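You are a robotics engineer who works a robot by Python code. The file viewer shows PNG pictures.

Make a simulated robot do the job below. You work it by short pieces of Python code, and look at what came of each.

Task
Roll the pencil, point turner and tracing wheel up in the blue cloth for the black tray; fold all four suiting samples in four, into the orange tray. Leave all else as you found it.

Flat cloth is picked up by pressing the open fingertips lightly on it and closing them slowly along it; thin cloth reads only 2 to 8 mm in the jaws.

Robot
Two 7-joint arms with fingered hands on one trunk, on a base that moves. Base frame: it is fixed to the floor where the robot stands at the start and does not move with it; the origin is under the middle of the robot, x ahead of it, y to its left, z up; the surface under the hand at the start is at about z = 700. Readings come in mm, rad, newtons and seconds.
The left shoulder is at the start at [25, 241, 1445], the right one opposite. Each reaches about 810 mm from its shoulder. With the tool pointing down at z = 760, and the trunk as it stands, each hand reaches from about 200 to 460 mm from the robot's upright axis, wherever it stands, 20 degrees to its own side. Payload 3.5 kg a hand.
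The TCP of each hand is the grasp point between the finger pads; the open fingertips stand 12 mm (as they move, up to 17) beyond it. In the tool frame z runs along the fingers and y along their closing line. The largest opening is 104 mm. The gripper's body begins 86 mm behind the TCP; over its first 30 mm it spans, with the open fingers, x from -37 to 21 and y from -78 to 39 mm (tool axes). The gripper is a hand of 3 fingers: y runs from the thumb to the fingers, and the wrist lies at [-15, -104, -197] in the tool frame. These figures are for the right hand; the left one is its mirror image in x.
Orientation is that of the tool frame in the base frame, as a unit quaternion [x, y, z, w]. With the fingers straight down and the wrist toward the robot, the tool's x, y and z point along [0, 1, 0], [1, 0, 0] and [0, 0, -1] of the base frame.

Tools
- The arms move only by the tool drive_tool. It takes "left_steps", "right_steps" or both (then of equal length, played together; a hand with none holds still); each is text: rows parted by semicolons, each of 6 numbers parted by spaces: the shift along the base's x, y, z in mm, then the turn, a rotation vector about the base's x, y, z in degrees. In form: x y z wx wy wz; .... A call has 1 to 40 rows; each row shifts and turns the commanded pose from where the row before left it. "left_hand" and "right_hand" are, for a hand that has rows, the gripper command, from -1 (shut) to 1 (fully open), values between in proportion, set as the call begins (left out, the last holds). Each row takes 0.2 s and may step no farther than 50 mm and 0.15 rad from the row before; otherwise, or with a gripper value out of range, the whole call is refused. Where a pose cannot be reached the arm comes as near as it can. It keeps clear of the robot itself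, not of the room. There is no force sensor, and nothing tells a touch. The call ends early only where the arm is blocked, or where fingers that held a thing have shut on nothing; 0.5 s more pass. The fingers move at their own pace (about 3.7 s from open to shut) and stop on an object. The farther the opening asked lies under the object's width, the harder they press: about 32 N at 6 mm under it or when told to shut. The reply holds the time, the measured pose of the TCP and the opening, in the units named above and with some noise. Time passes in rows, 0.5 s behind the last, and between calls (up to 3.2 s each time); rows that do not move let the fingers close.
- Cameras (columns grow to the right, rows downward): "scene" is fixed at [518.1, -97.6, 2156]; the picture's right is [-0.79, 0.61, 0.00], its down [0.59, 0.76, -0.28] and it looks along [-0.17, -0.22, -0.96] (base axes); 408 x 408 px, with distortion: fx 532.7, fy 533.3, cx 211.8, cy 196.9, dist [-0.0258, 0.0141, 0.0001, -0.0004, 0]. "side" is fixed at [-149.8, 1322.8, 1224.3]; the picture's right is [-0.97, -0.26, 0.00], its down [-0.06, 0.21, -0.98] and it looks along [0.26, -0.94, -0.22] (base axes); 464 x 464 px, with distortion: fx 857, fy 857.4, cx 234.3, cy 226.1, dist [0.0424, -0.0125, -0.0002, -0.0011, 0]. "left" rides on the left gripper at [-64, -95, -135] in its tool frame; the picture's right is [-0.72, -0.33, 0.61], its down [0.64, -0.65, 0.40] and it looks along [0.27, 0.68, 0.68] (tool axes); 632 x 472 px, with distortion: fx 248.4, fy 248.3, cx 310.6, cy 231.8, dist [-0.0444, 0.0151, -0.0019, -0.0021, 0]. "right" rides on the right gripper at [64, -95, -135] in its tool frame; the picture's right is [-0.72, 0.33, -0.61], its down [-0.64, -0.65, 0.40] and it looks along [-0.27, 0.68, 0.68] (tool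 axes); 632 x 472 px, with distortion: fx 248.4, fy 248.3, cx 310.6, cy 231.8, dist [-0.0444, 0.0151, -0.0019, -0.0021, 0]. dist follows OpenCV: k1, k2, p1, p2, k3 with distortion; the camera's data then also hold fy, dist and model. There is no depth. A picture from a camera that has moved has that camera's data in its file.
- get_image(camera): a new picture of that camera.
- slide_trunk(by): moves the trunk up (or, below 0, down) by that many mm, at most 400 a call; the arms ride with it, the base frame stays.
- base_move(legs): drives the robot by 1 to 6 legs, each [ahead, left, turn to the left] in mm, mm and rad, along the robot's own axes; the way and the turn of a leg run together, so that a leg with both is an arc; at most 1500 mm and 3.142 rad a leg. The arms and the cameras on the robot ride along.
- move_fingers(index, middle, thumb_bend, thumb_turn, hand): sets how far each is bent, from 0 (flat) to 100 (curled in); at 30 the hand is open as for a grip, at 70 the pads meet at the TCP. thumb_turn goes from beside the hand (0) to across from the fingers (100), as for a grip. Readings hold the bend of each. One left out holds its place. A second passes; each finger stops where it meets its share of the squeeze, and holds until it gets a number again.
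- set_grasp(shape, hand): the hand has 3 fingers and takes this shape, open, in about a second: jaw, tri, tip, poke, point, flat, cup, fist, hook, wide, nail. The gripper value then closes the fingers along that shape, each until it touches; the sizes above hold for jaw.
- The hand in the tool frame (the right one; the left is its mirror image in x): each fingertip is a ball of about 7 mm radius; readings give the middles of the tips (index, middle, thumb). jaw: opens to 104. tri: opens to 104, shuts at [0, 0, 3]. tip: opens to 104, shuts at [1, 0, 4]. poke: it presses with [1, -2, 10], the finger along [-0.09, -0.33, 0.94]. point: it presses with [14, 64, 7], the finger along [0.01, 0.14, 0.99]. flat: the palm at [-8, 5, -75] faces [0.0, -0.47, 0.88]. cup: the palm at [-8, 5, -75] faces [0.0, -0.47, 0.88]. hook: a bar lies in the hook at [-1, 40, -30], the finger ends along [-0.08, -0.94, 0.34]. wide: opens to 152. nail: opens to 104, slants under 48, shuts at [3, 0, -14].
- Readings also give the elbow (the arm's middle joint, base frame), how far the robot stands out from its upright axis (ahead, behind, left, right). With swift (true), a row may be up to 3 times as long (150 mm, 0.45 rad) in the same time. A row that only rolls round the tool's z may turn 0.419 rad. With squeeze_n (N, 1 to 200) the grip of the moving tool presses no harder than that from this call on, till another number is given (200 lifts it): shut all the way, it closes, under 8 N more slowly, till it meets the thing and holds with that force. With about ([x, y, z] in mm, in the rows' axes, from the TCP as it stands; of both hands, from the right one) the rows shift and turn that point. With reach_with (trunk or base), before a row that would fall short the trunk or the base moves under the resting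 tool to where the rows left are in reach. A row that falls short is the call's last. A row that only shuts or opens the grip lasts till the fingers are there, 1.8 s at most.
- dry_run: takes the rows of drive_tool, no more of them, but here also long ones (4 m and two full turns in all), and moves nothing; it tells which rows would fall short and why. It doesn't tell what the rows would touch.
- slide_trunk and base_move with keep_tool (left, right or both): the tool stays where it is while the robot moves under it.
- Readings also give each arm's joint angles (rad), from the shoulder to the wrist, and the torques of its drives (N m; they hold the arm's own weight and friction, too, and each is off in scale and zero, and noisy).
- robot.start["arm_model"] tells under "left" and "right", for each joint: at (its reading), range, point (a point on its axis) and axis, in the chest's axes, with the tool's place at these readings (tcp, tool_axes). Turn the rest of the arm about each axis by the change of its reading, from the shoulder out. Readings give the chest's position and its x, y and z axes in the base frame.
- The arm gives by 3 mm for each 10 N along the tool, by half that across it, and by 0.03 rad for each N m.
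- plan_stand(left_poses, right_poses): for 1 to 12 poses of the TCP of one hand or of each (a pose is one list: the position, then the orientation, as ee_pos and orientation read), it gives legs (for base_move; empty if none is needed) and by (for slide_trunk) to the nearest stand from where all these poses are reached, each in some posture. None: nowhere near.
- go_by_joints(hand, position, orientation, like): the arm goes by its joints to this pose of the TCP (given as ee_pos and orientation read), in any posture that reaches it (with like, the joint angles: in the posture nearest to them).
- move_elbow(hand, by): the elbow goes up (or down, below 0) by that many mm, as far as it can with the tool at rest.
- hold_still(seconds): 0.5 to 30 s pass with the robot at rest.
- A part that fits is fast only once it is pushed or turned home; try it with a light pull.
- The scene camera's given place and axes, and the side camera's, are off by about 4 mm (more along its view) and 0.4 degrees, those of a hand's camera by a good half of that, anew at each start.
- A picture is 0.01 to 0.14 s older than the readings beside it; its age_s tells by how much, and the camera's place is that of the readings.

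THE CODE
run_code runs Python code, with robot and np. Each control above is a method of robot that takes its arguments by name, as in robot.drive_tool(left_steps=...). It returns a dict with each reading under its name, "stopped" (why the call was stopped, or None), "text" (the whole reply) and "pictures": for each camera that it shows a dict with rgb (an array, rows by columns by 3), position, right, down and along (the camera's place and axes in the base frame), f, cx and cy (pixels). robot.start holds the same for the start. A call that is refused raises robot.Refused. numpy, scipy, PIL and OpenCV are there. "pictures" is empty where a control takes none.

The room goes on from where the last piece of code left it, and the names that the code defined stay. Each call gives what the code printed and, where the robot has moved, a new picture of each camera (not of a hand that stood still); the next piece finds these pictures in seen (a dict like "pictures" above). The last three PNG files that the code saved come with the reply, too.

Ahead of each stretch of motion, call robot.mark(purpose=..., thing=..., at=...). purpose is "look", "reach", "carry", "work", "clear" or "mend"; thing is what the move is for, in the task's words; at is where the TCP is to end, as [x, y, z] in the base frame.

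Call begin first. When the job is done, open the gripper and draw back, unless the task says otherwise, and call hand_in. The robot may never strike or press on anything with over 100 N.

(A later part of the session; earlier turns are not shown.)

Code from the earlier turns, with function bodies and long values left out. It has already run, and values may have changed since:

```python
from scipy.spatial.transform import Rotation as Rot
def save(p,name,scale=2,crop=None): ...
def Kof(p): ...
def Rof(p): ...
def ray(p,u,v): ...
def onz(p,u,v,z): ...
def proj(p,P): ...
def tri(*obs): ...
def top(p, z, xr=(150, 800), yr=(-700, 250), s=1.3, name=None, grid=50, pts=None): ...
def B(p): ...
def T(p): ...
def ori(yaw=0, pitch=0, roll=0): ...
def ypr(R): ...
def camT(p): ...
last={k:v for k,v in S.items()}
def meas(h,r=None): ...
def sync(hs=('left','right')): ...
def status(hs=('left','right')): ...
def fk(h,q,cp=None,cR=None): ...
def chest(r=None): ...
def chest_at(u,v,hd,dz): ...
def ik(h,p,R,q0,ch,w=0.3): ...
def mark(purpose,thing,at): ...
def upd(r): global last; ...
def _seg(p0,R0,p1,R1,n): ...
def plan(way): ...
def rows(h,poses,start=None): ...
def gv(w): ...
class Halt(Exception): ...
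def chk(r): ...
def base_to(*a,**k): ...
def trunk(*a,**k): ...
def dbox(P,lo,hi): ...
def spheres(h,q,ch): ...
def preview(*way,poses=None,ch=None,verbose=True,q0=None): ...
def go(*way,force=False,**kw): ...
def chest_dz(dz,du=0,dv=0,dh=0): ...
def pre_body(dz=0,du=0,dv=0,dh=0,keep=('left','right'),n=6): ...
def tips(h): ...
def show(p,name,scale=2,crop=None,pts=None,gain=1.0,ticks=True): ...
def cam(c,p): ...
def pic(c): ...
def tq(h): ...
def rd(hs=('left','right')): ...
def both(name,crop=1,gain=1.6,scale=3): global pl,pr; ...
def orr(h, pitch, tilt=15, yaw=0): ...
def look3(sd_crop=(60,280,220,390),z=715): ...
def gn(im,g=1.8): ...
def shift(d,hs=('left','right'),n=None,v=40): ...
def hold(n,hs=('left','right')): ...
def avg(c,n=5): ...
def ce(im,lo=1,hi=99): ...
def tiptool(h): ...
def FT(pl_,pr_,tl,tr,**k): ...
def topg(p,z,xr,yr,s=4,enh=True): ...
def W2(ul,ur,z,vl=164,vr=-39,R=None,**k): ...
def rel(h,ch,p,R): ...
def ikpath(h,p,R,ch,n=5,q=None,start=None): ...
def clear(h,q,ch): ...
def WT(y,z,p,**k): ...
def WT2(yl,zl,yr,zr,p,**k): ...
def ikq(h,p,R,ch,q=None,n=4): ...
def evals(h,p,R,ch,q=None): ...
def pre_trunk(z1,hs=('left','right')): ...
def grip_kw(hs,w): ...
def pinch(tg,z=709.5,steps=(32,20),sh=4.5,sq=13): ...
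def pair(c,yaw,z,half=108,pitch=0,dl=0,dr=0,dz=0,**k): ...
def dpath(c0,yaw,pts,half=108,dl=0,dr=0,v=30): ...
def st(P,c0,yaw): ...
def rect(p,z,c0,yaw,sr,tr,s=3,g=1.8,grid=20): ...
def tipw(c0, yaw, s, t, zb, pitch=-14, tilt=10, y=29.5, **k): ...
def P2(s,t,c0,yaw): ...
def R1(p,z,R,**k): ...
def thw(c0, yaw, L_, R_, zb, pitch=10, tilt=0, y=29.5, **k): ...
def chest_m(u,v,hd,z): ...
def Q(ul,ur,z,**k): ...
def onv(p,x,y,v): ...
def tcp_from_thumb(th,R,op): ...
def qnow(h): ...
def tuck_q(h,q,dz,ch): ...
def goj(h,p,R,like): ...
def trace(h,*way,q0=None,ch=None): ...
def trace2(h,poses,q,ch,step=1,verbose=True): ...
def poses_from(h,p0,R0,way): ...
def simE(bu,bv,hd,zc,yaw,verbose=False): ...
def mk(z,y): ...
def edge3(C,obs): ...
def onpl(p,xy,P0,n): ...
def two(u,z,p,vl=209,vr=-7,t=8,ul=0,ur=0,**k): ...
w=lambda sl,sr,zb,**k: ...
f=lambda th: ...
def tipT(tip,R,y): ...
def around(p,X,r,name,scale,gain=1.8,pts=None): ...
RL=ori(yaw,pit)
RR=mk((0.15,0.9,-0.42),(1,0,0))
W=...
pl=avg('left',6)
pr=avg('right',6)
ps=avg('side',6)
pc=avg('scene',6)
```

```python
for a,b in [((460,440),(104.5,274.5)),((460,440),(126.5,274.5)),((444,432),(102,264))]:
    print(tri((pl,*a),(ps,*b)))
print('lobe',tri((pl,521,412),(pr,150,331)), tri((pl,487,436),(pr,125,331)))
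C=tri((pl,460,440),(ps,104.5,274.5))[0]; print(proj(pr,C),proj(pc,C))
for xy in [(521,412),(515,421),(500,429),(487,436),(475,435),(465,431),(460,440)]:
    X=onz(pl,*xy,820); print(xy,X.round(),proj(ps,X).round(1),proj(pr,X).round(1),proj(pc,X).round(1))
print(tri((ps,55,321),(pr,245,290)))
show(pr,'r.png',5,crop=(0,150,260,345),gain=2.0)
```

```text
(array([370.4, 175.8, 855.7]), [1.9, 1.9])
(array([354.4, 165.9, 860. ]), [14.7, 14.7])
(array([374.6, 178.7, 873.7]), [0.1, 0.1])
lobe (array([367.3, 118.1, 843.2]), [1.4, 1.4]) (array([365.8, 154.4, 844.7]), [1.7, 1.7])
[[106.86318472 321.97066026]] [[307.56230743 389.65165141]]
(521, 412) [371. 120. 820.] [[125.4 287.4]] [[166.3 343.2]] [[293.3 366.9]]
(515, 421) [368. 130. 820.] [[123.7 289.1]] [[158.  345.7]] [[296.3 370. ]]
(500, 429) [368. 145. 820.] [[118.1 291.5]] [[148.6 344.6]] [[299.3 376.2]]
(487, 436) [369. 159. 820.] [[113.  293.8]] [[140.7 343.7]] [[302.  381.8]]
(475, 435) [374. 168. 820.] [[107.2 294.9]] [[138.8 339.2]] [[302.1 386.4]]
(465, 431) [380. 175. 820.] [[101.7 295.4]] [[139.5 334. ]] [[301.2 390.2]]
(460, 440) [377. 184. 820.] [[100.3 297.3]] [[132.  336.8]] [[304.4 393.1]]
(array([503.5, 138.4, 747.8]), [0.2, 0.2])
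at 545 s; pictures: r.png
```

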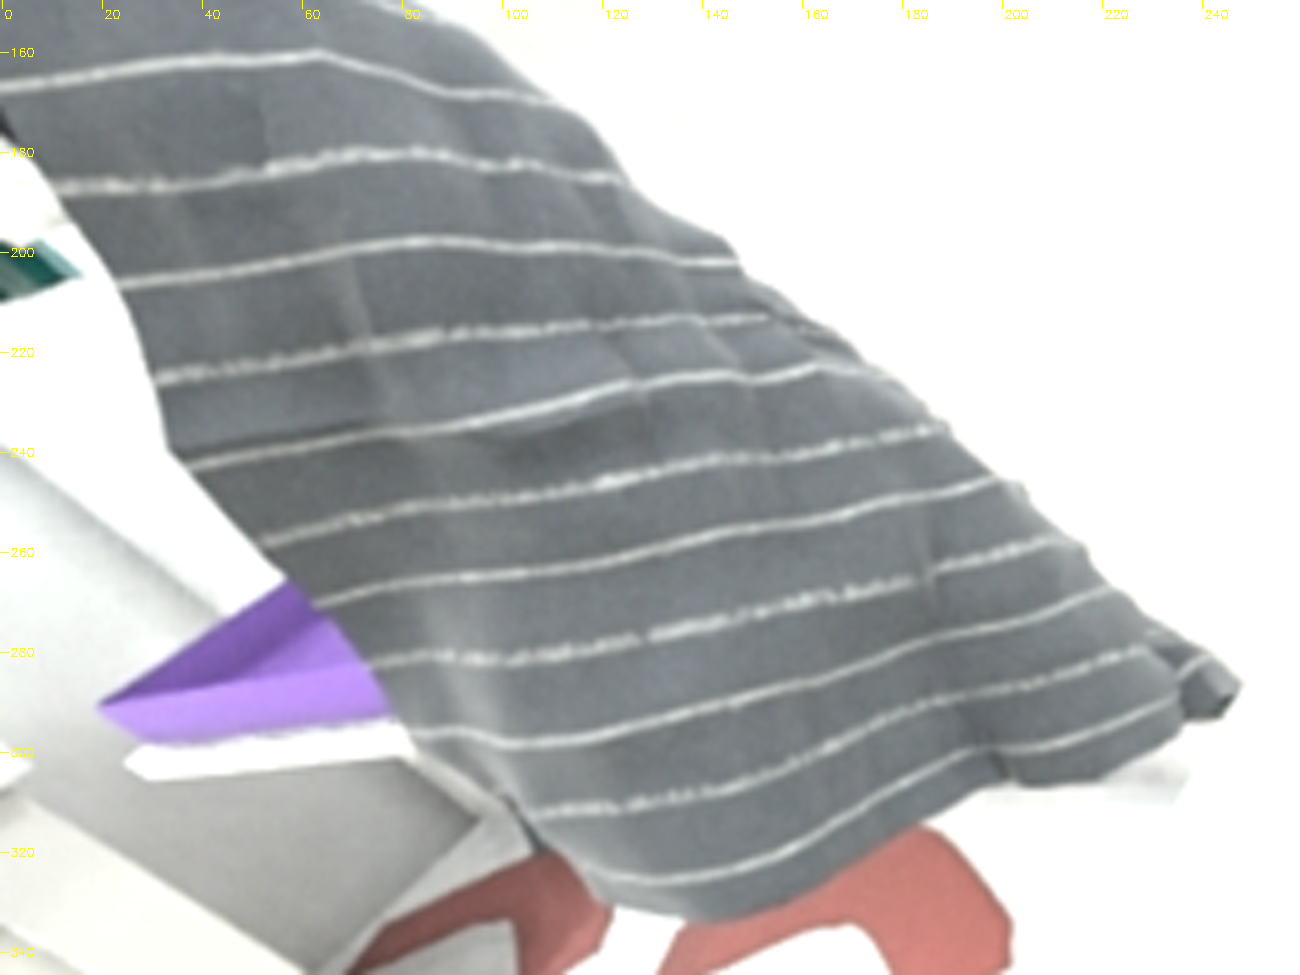

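```python
print([ (j['range']) for j in robot.start['arm_model']['left']['joints']] if 'joints' in robot.start['arm_model']['left'] else robot.start['arm_model']['left'])
for P,yw,pt in [((410,130,1050),-150,15),((380,110,1050),-150,15),((380,110,1050),-165,10),((350,100,1050),-165,10)]:
    W=[dict(left=(((435+P[0])/2,(150+P[1])/2,1050),ori(yw/2,pt))),dict(left=(P,ori(yw,pt)))]
    print(P,yw); preview(*W); go(*W,dry=True)
```

```text
{'at': [0.29444, 0.1199, -1.17007, 1.54706, -0.29897, -1.30359, 1.23499], 'range': [[-1.15192, 2.96706], [-0.40143, 2.56563], [-2.56563, 2.56563], [0.03491, 2.51327], [-2.86234, 2.86234], [-2.00713, 2.00713], [-3.00197, 3.00197]], 'point': [[20.0, 173.5, 0.0], [20.0, 240.5, 0.0], [46.1, 251.3, -86.0], [118.5, 250.3, -286.3], [163.2, 173.2, -314.9], [241.2, 0.7, -317.7], [274.8, 0.7, -361.2]], 'axis': [[0.0, -1.0, 0.0], [0.957, 0.0, 0.2901], [-0.288, -0.1196, 0.9501], [-0.8676, -0.3873, -0.3118], [-0.412, 0.9111, 0.0147], [-0.7472, -0.3285, -0.5778], [-0.6118, 0.0003, 0.791]], 'slides': [False, False, False, False, False, False, False], 'tcp': [348.1, -14.4, -513.6], 'tool_axes': [[0.0011, 1.0, 0.0005], [0.9999, -0.0011, 0.0126], [0.0126, 0.0005, -0.9999]]}
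(410, 130, 1050) -150
left 21 rows; clearance (153, 'wall', 11, 20) ik err 0.0 end elbow [ 338.  374. 1184.] q [ 1.64  0.36 -1.36  0.96  2.32 -1.83 -1.62] ext 541
21 rows every row is in reach
left fingertips at the last pose, as now bent (base frame): [[421.0, 56.0, 1046.0], [429.0, 42.0, 1046.0], [433.0, 54.0, 1044.0]]
(380, 110, 1050) -150
left 21 rows; clearance (183, 'wall', 11, 20) ik err 0.0 end elbow [ 336.  380. 1168.] q [ 1.57  0.37 -1.25  1.14  2.27 -1.76 -1.48] ext 520
21 rows every row is in reach
left fingertips at the last pose, as now bent (base frame): [[388.0, 43.0, 1046.0], [396.0, 28.0, 1046.0], [400.0, 40.0, 1044.0]]
(380, 110, 1050) -165
left 23 rows; clearance (186, 'wall', 11, 22) ik err 0.0 end elbow [ 338.  344. 1197.] q [ 1.69  0.26 -1.43  1.02  2.3  -1.89 -1.72] ext 534
23 rows every row is in reach
left fingertips at the last pose, as now bent (base frame): [[389.0, 44.0, 1046.0], [393.0, 29.0, 1046.0], [400.0, 39.0, 1044.0]]
(350, 100, 1050) -165
left 23 rows; clearance (216, 'wall', 11, 21) ik err 0.0 end elbow [ 337.  353. 1181.] q [ 1.62  0.29 -1.32  1.19  2.25 -1.84 -1.58] ext 512
23 rows every row is in reach
left fingertips at the last pose, as now bent (base frame): [[358.0, 40.0, 1046.0], [362.0, 24.0, 1046.0], [369.0, 35.0, 1044.0]]
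at 545 s; pictures: scene, side
```

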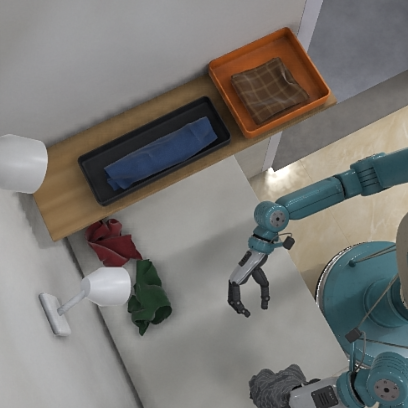

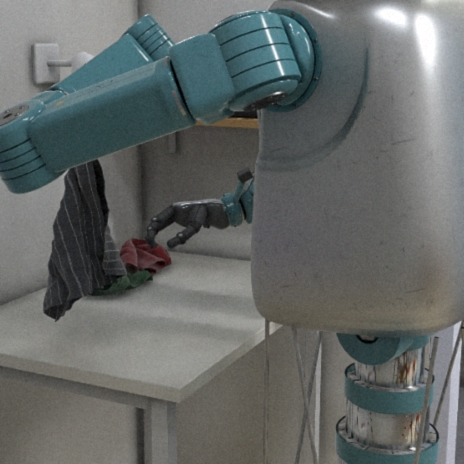

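```python
mark('reach','grey suiting sample, corner',(440,135,870))
RR=mk((-0.12,0.95,-0.3),(1,0.12,0))
W=[dict(left=((410,140,1050),ori(-85,14)),right=((420,-30,875),mk((0.02,0.93,-0.36),(1,0,0)))),dict(left=((378,125,1050),ori(-155,13)),right=((448,5,885),RR)),dict(left=((375,123,1050),ori(-165,13)),right=((450,10,886),RR),n=3)]
preview(*W); go(*W)
upd(robot.hold_still(seconds=2))
status()
pl=avg('left',5); pr=avg('right',5); ps=avg('side',5); pc=avg('scene',5)
show(pr,'r.png',2,gain=1.6); show(ps,'s.png',4,crop=(40,100,280,360),gain=1.8); show(pl,'l.png',2,gain=1.6)
```

```text
left 24 rows; clearance (182, 'wall', 11, 22) ik err 0.0 end elbow [ 338.  358. 1211.] q [ 1.75  0.31 -1.58  1.05  2.45 -1.85 -1.78] ext 531
right 24 rows; clearance (116, 'shelf', 11, 10) ik err 0.0 end elbow [  92. -184.  954.] q [ 0.67  0.16 -0.33  1.11  1.58 -1.05 -0.03] ext 524
left pos [ 375.3  122.4 1049.2] ypr [-1.65e+02  1.30e+01  1.00e-01] err [ 0.3 -0.6 -0.8] w 0.0 elbow [ 335.  349. 1164.] q [ 1.55  0.27 -1.17  1.05  2.16 -2.   -1.63]
right pos [450.1   9.8 884.7] ypr [ 7.3 -0.2 72.6] err [ 0.1 -0.2 -1.3] w 31.1 elbow [  93. -186.  956.] q [ 0.68  0.17 -0.35  1.1   1.6  -1.05 -0.04]
t 552.7 base [-82. 140.] -12.7 chest [ -38.  131. 1200.] stopped None
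at 553 s; pictures: scene, right, left, side, r.png, s.png, l.png
```

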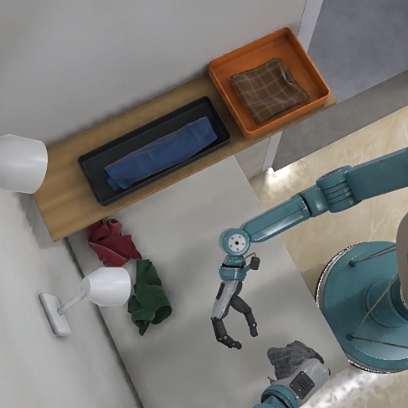

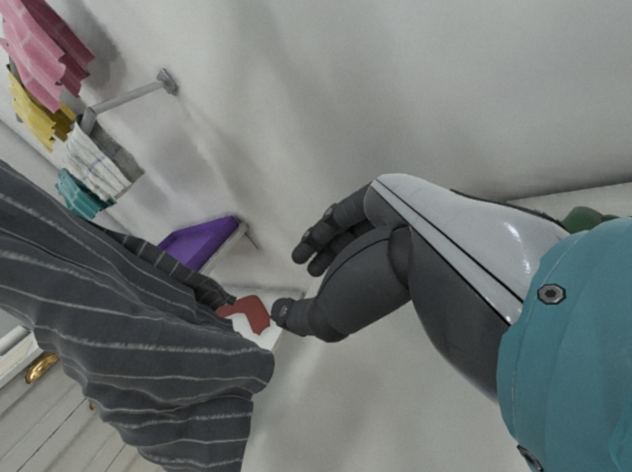

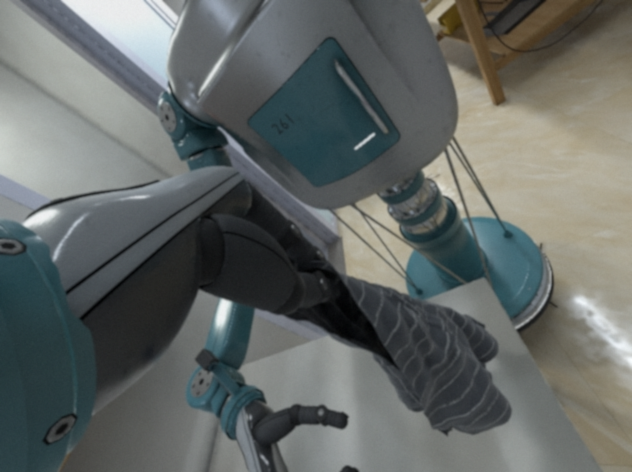

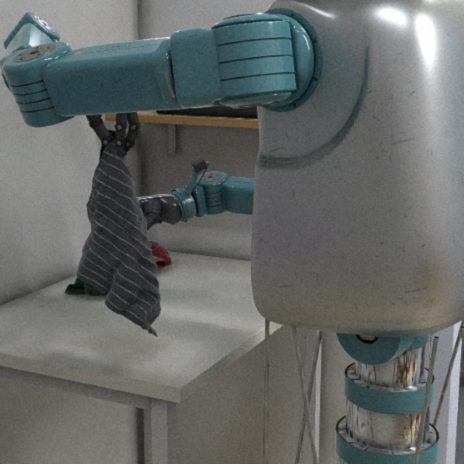

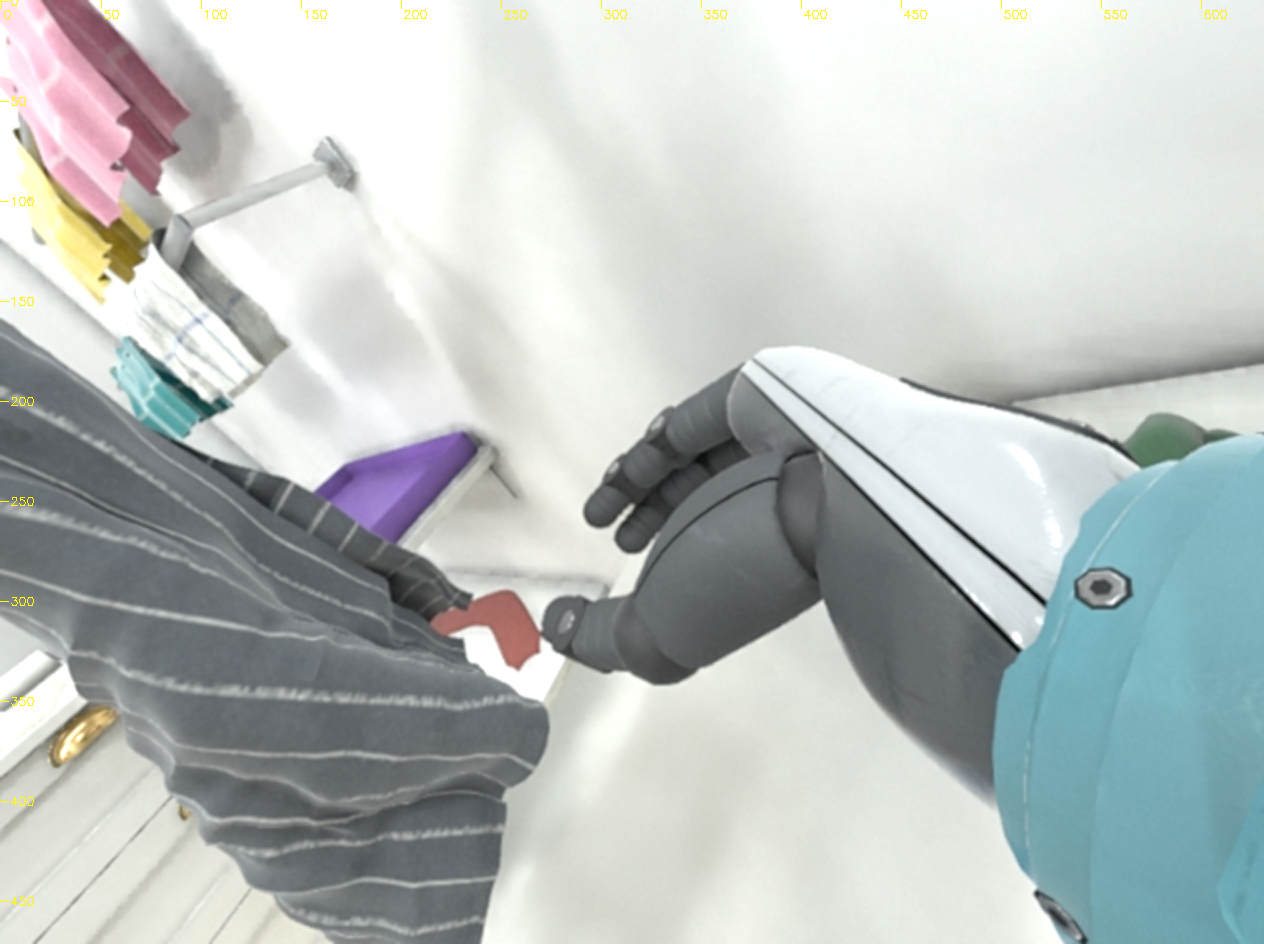

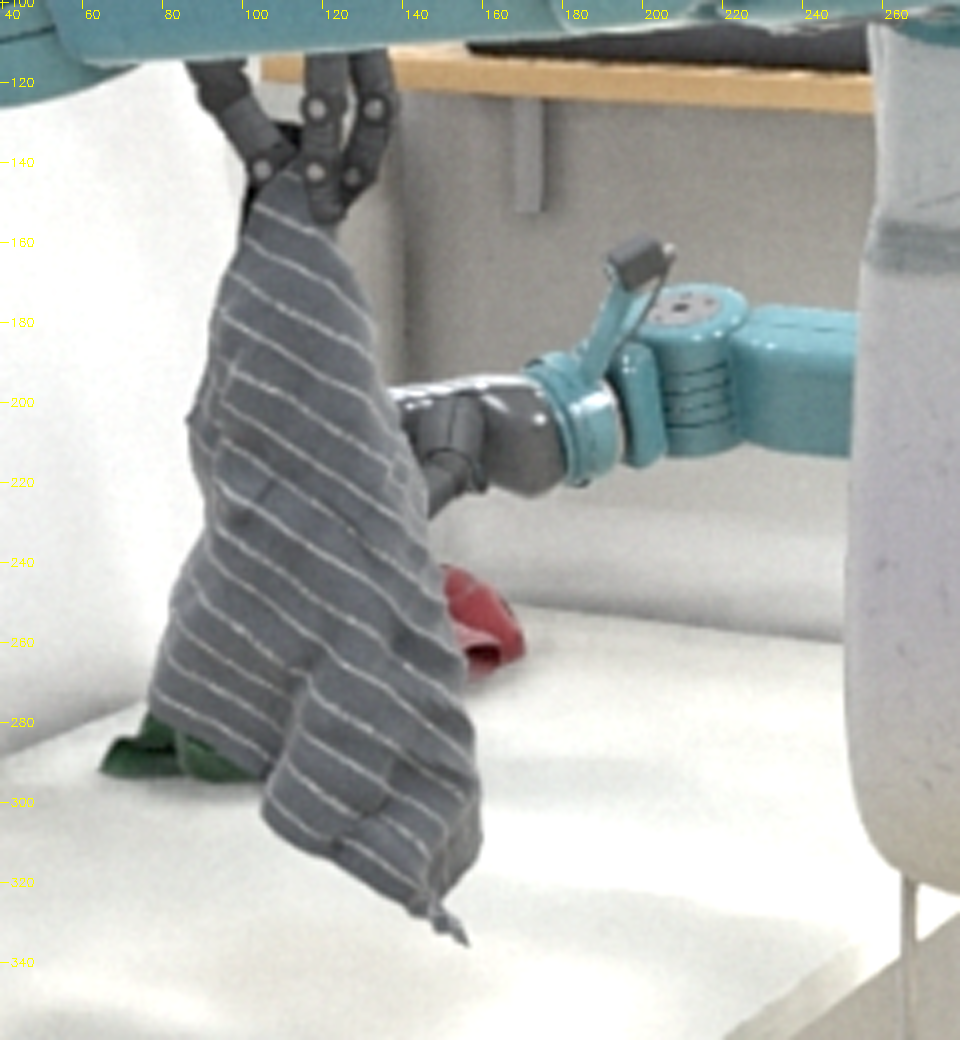

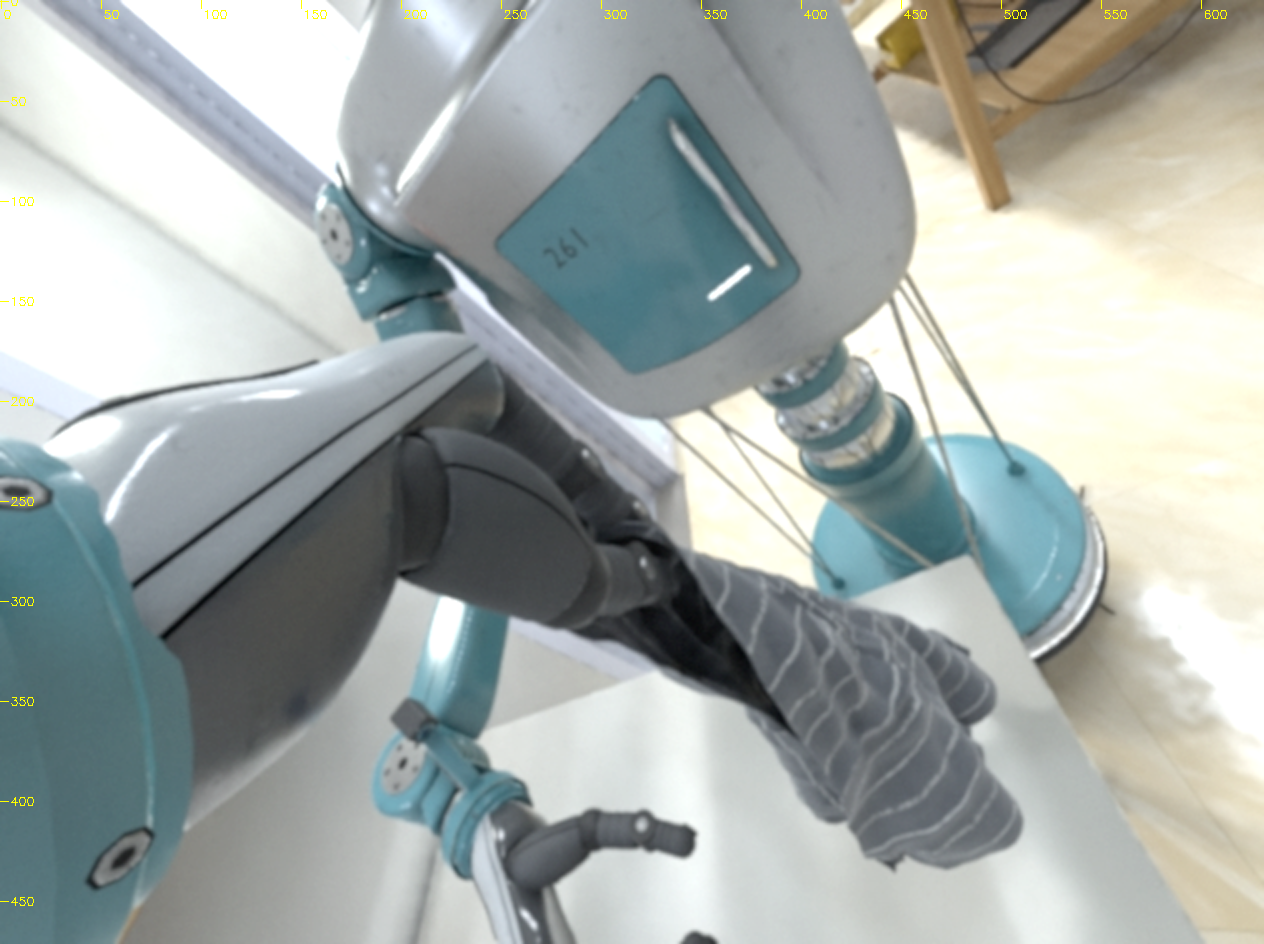

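```python
pl=avg('left',6); pr=avg('right',6); pc=avg('scene',6)
show(pr,'r.png',6,crop=(70,200,290,400),gain=2.6); show(pl,'l.png',7,crop=(360,310,530,450),gain=2.0); show(pc,'c.png',11,crop=(235,320,340,408),gain=2.0)
C,e=tri((pl,447,433),(pr,236,298)); print(C,e,proj(pc,C))
```

```text
[445.7 114.1 856.7] [0.4, 0.4] [[266.16118852 380.56375668]]
at 553 s; pictures: r.png, l.png, c.png
```

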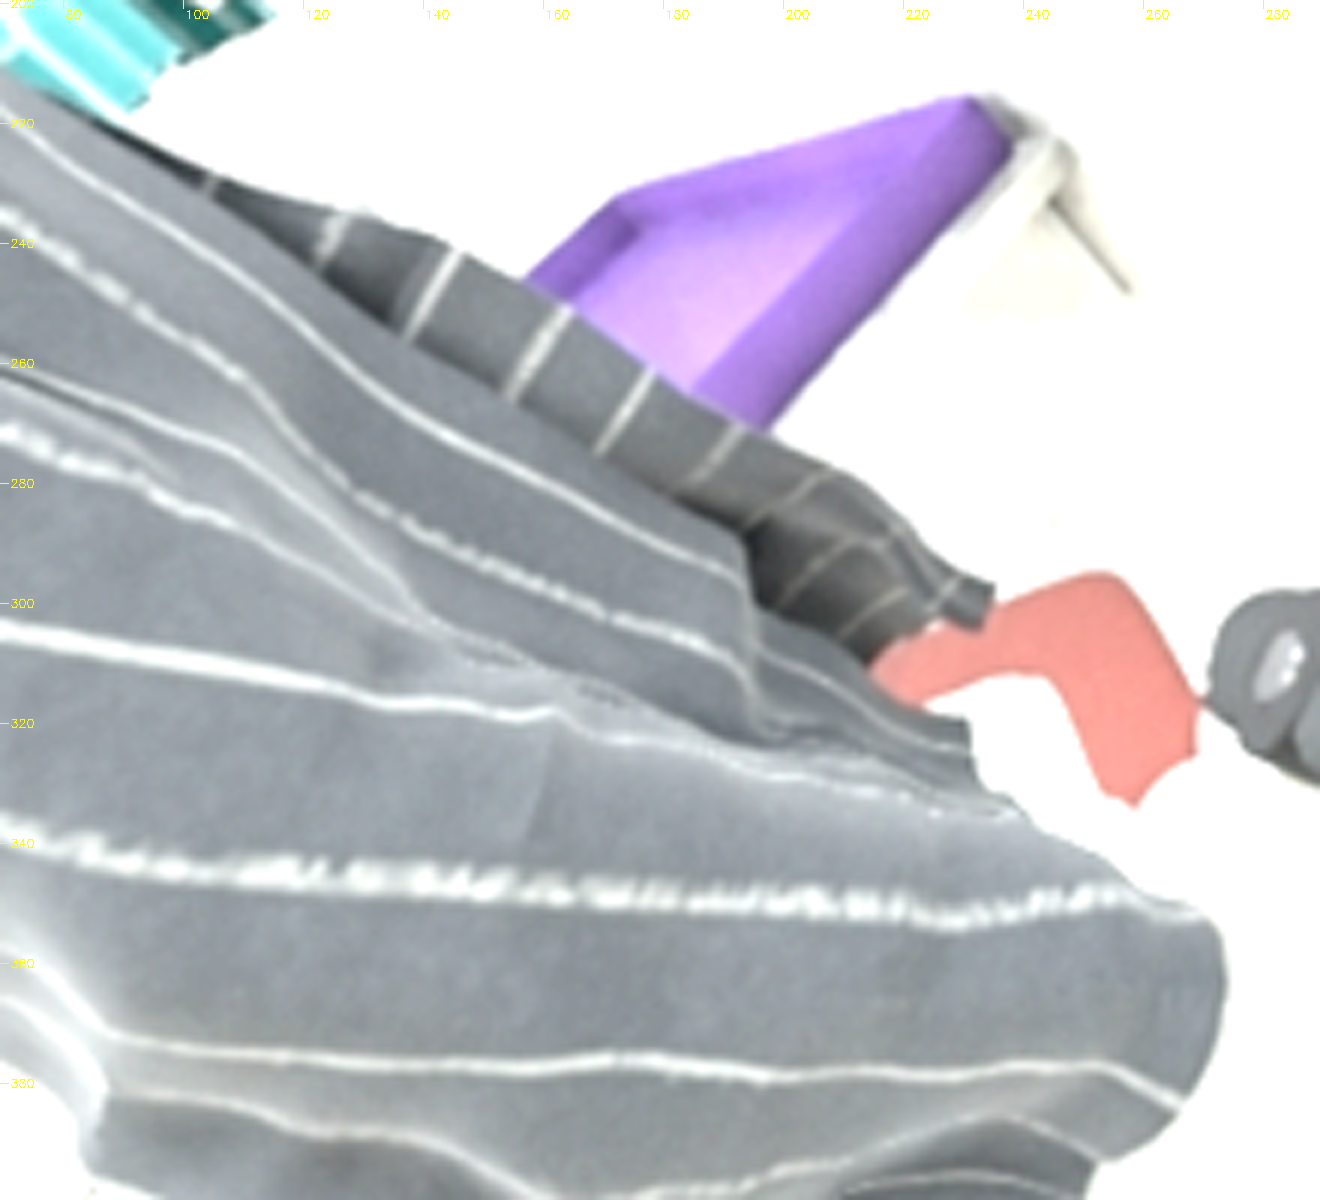

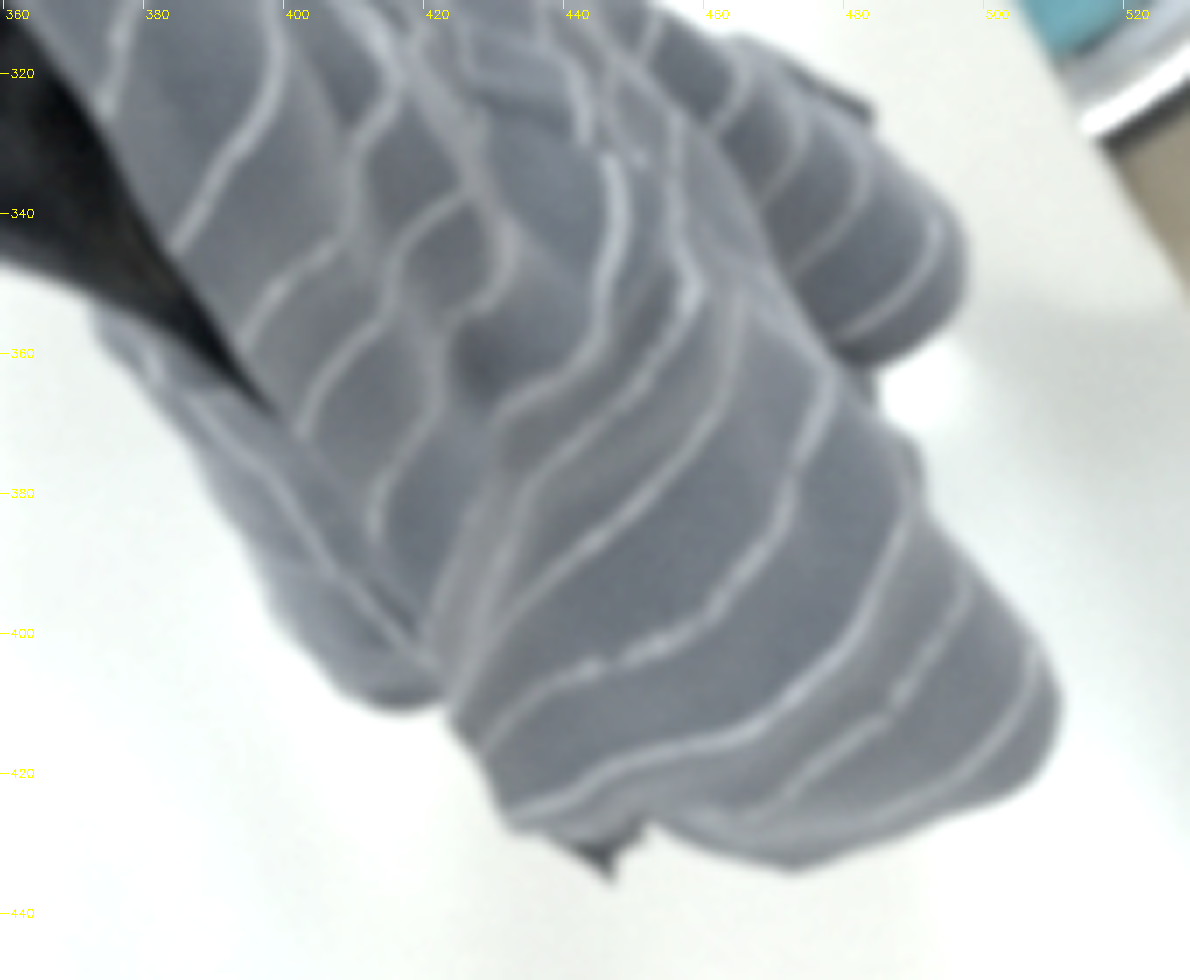

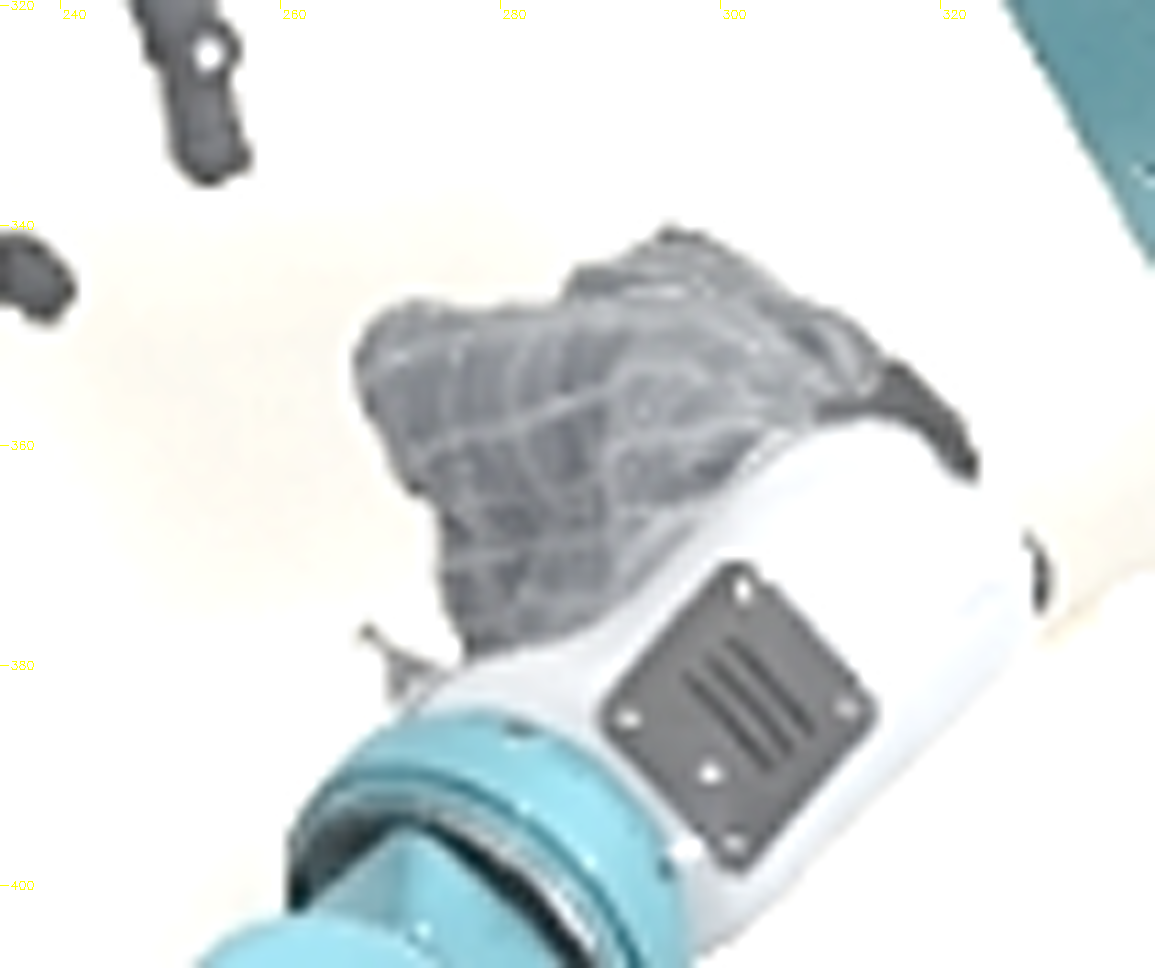

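```python
print('thumb',tips('right').round(1),proj(pc,tips('right')).round(1),proj(pl,tips('right')).round(1),proj(pr,tips('right')).round(1))
def epi(pa,xy,pb,curve):
    # point on ray of pa that falls on polyline curve in pb
    o,d=ray(pa,*xy); ts=np.arange(60,420,0.5); X=o+ts[:,None]*d; uv=proj(pb,X)
    c=np.array(curve,float); cc=np.vstack([np.linspace(c[i],c[i+1],40) for i in range(len(c)-1)])
    D=np.linalg.norm(uv[:,None]-cc[None],axis=2); i,j=np.unravel_index(D.argmin(),D.shape)
    return X[i].round(1),round(float(D[i,j]),1),cc[j].round(1)
A_r=[(235.5,297.5),(229.5,296.5),(223,291),(219,286),(207,277.5),(192.5,270),(178,261),(164.5,250.5),(146,241),(127,234.5),(105,228)]
A_l=[(447,435),(442,431.5),(433,428),(428,418),(423,411),(420,400),(413,388),(402,372),(394,360),(384,345)]
for xy in A_r: print('A',xy,*epi(pr,xy,pl,A_l))
S_l=[(447,435),(451.5,428),(460,430.5),(472,434),(490,429),(508,421),(511,411)]
for xy in [(233,304.5),(225,303),(218,307),(214,311)]: print('S',xy,*epi(pr,xy,pl,S_l))
print('D',tri((pr,231,320),(pc,277,379)),tri((pr,193,290),(pc,277,378)),'lobe',tri((pr,273,360),(pl,414,411)))
```

```text
thumb [[471.2  18.8 888.9]
 [473.4  13.6 873.4]
 [426.7  10.3 884. ]] [[237.8 347.9]
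 [235.5 346.3]
 [252.9 335.3]] [[346.8 470.8]
 [351.8 474.1]
 [339.8 417.4]] [[299.7 253.8]
 [316.1 264.8]
 [282.8 308.9]]
A (235.5, 297.5) [442.5 105.3 862.6] 0.1 [434.2 428.4]
A (229.5, 296.5) [439.4 105.5 868.6] 0.1 [430.8 423.6]
A (223, 291) [439.8 108.2 876.2] 0.1 [430.4 422.9]
A (219, 286) [441.5 110.9 881.5] 0.2 [431.2 424.4]
A (207, 277.5) [441.1 115.1 894.6] 0.1 [429.7 421.3]
A (192.5, 270) [438.2 118.5 908.7] 0.1 [425.7 414.8]
A (178, 261) [436.6 122.7 922.8] 0.2 [422.5 409.3]
A (164.5, 250.5) [437.  128.1 936.4] 0.3 [421.8 406.5]
A (146, 241) [433.9 133.3 951.8] 0.2 [418.2 396.9]
A (127, 234.5) [428.2 135.2 965.3] 0.2 [410.2 383.9]
A (105, 228) [421.3 136.  979.1] 0.2 [399.9 368.9]
S (233, 304.5) [445.8 138.4 841. ] 0.1 [479.8 431.8]
S (225, 303) [444.5 149.9 843.9] 0.3 [491.4 428.4]
S (218, 307) [440.  164.4 840.3] 0.3 [508.1 420.7]
S (214, 311) [434.8 168.9 839. ] 0.2 [510.3 413.3]
D (array([424.3, 122.8, 842.6]), [3.9, 3.9]) (array([424.5, 116.7, 896.6]), [0.6, 0.6]) lobe (array([415.7,  69. , 813.4]), [3.0, 3.0])
at 553 s; pictures: none, as the robot has not moved
```

```python
def lev(az,el,h='right'):
    a,e=np.radians(az),np.radians(el); z=np.array([np.cos(a)*np.cos(e),np.sin(a)*np.cos(e),np.sin(e)])
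    s=1 if h=='right' else -1
    return mk(z,(s*np.sin(a),-s*np.cos(a),0))
RR=lev(110,-24)
P=np.array([443,132,871.]); TC=P-RR.apply([0,0,4])+[5,0,0]
W=[dict(right=(TC+[1,-48,10],RR),v=16)]
preview(*W,dict(right=(TC,RR))); go(*W,R=24)
status(['right']); print(tips('right').round(1))
pl=avg('left',5); pr=avg('right',5); pc=avg('scene',5)
show(pr,'r.png',5,crop=(150,170,400,390),gain=2.4); show(pl,'l.png',6,crop=(330,340,530,472),gain=2.0); show(pc,'c.png',11,crop=(235,320,340,408),gain=2.0)
```

```text
right 7 rows; clearance (115, 'shelf', 5, 0) ik err 0.0 end elbow [ 146. -141.  990.] q [ 0.87  0.01 -0.67  0.85  1.67 -0.97 -0.14] ext 552
right pos [450.3  80.1 881.4] ypr [20.  -0.2 65.9] err [ 0.1 -0.5 -1.2] w 23.8 elbow [ 140. -152.  985.] q [ 0.84  0.03 -0.47  0.89  1.54 -1.13 -0.14]
t 554.1 base [-82. 140.] -12.7 chest [ -38.  131. 1200.] stopped None
[[466.1  92.2 885.1]
 [469.3  85.5 869.8]
 [431.4  76.6 880.2]]
at 554 s; pictures: scene, right, side, r.png, l.png, c.png
```

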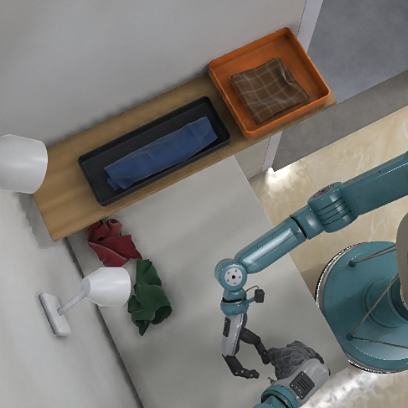

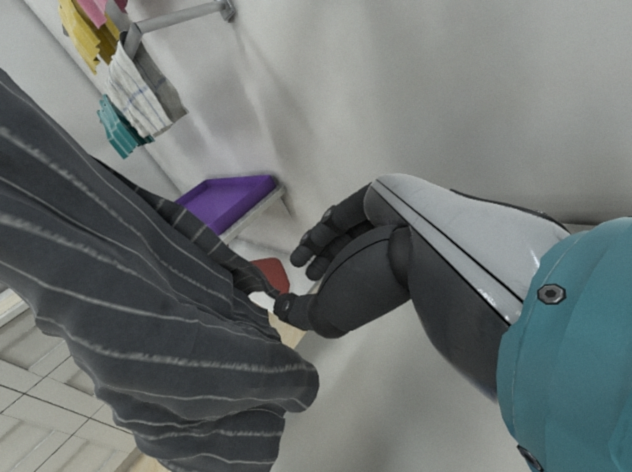

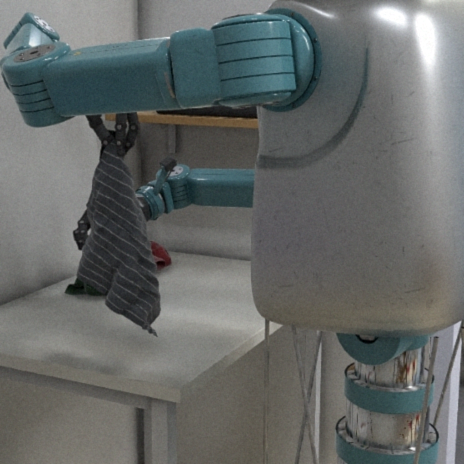

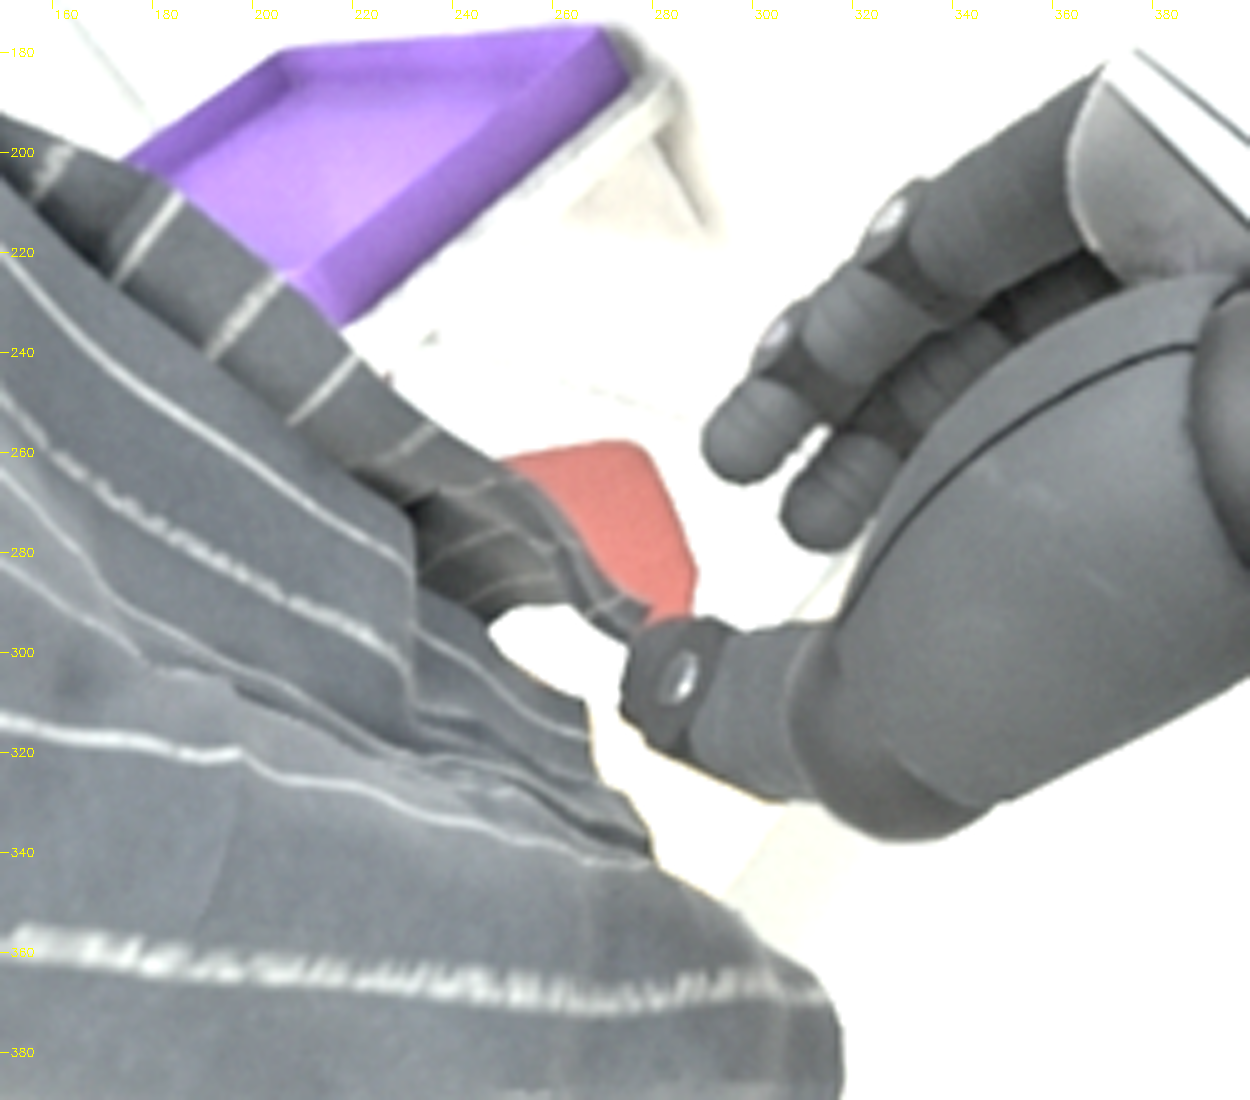

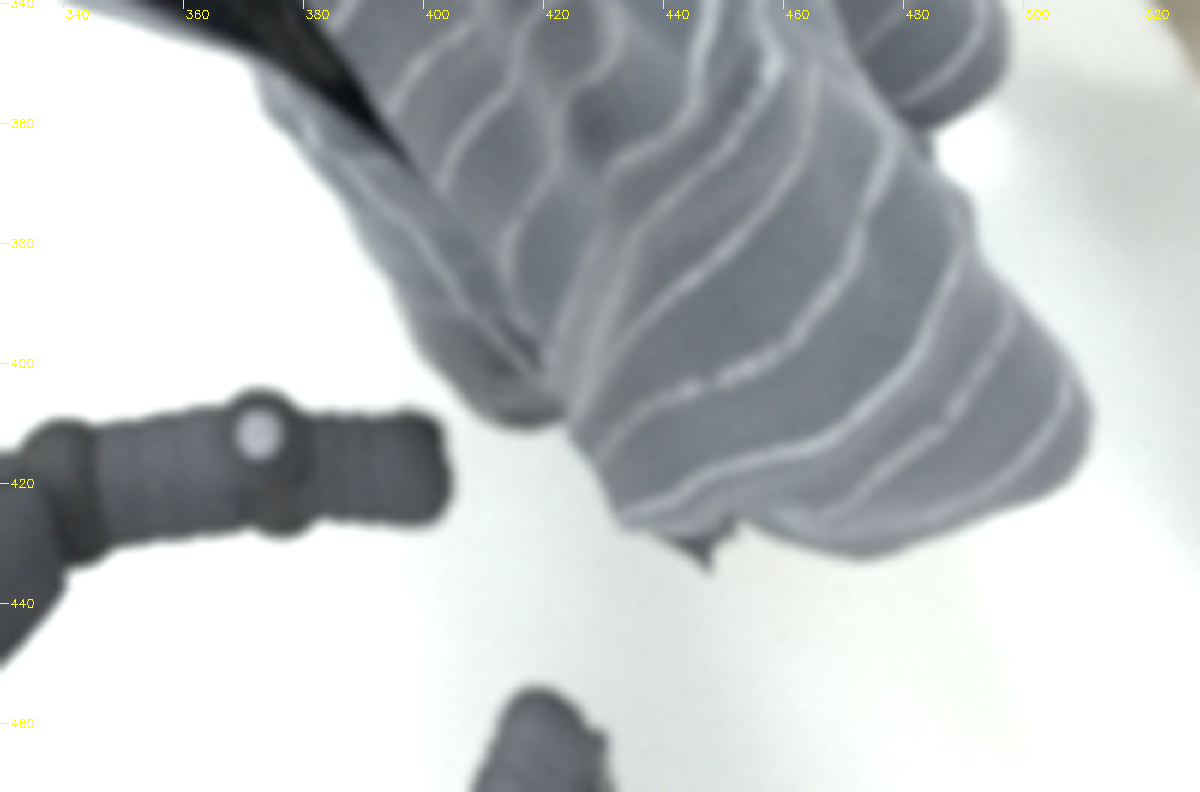

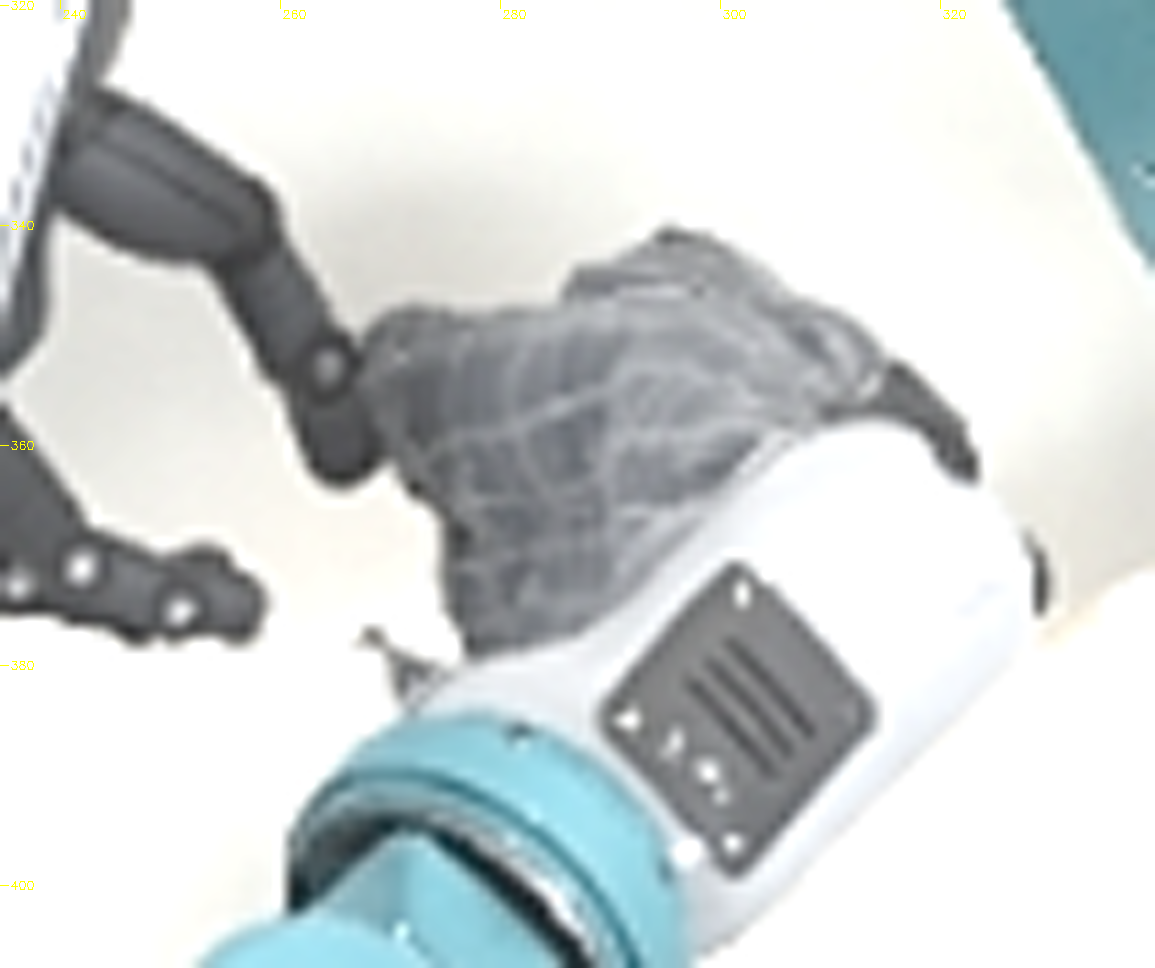

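```python
th=tips('right')[2]; print(proj(pl,th),proj(pc,th))
for xy in [(280,290),(273,288.5),(267,280),(262,273),(250,262),(237,253.5),(221,240)]: print('A',xy,*epi(pr,xy,pl,A_l))
for dv in (20,30,40,50): print(dv,proj(pl,th+[0,dv,-dv*0.2]).round(1),proj(pc,th+[0,dv,-dv*0.2]).round(1))
print(tri((pl,447,435),(pr,280,290)),tri((pl,447,435),(pr,277,298)),tri((pl,447,435),(pc,268,377)),tri((pr,280,290),(pc,268,377)))
```

```text
[[395.38033859 415.72044448]] [[264.72319343 362.79708373]]
A (280, 290) [444.8 110.5 861.6] 0.0 [440.8 431.1]
A (273, 288.5) [439.9 106.8 871.3] 0.1 [430.9 423.9]
A (267, 280) [441.1 109.5 879.2] 0.2 [430.9 423.9]
A (262, 273) [442.  111.9 885.5] 0.3 [431.1 424.2]
A (250, 262) [441.1 115.9 897.6] 0.2 [429.4 420.8]
A (237, 253.5) [438.1 118.5 908.9] 0.1 [425.6 414.6]
A (221, 240) [436.3 122.6 923.3] 0.2 [422.4 408.7]
20 [[416.  413.6]] [[268.8 370.8]]
30 [[426.8 412.5]] [[270.8 374.9]]
40 [[437.8 411.4]] [[272.8 378.9]]
50 [[449.3 410.2]] [[274.8 382.9]]
(array([446.9, 114.1, 858.2]), [0.9, 0.9]) (array([443.7, 113.7, 854.7]), [3.8, 3.8]) (array([441.9, 109.8, 845.6]), [4.6, 4.6]) (array([441.1, 107.4, 865.4]), [2.6, 2.6])
at 554 s; pictures: none, as the robot has not moved
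```

```python
go(dict(right=((448,104,876.5),RR),v=12),dict(right=((448,131,872),RR),v=9))
print(tips('right').round(1))
pl=avg('left',4); pr=avg('right',4); pc=avg('scene',4)
show(pr,'r.png',5,crop=(170,170,420,390),gain=2.4); show(pl,'l.png',6,crop=(330,340,530,472),gain=2.0); show(pc,'c.png',11,crop=(235,320,340,408),gain=2.0)
```

```text
[[463.6 143.5 874.4]
 [466.8 136.9 859.1]
 [427.7 127.8 869.6]]
at 556 s; pictures: scene, right, side, r.png, l.png, c.png
```

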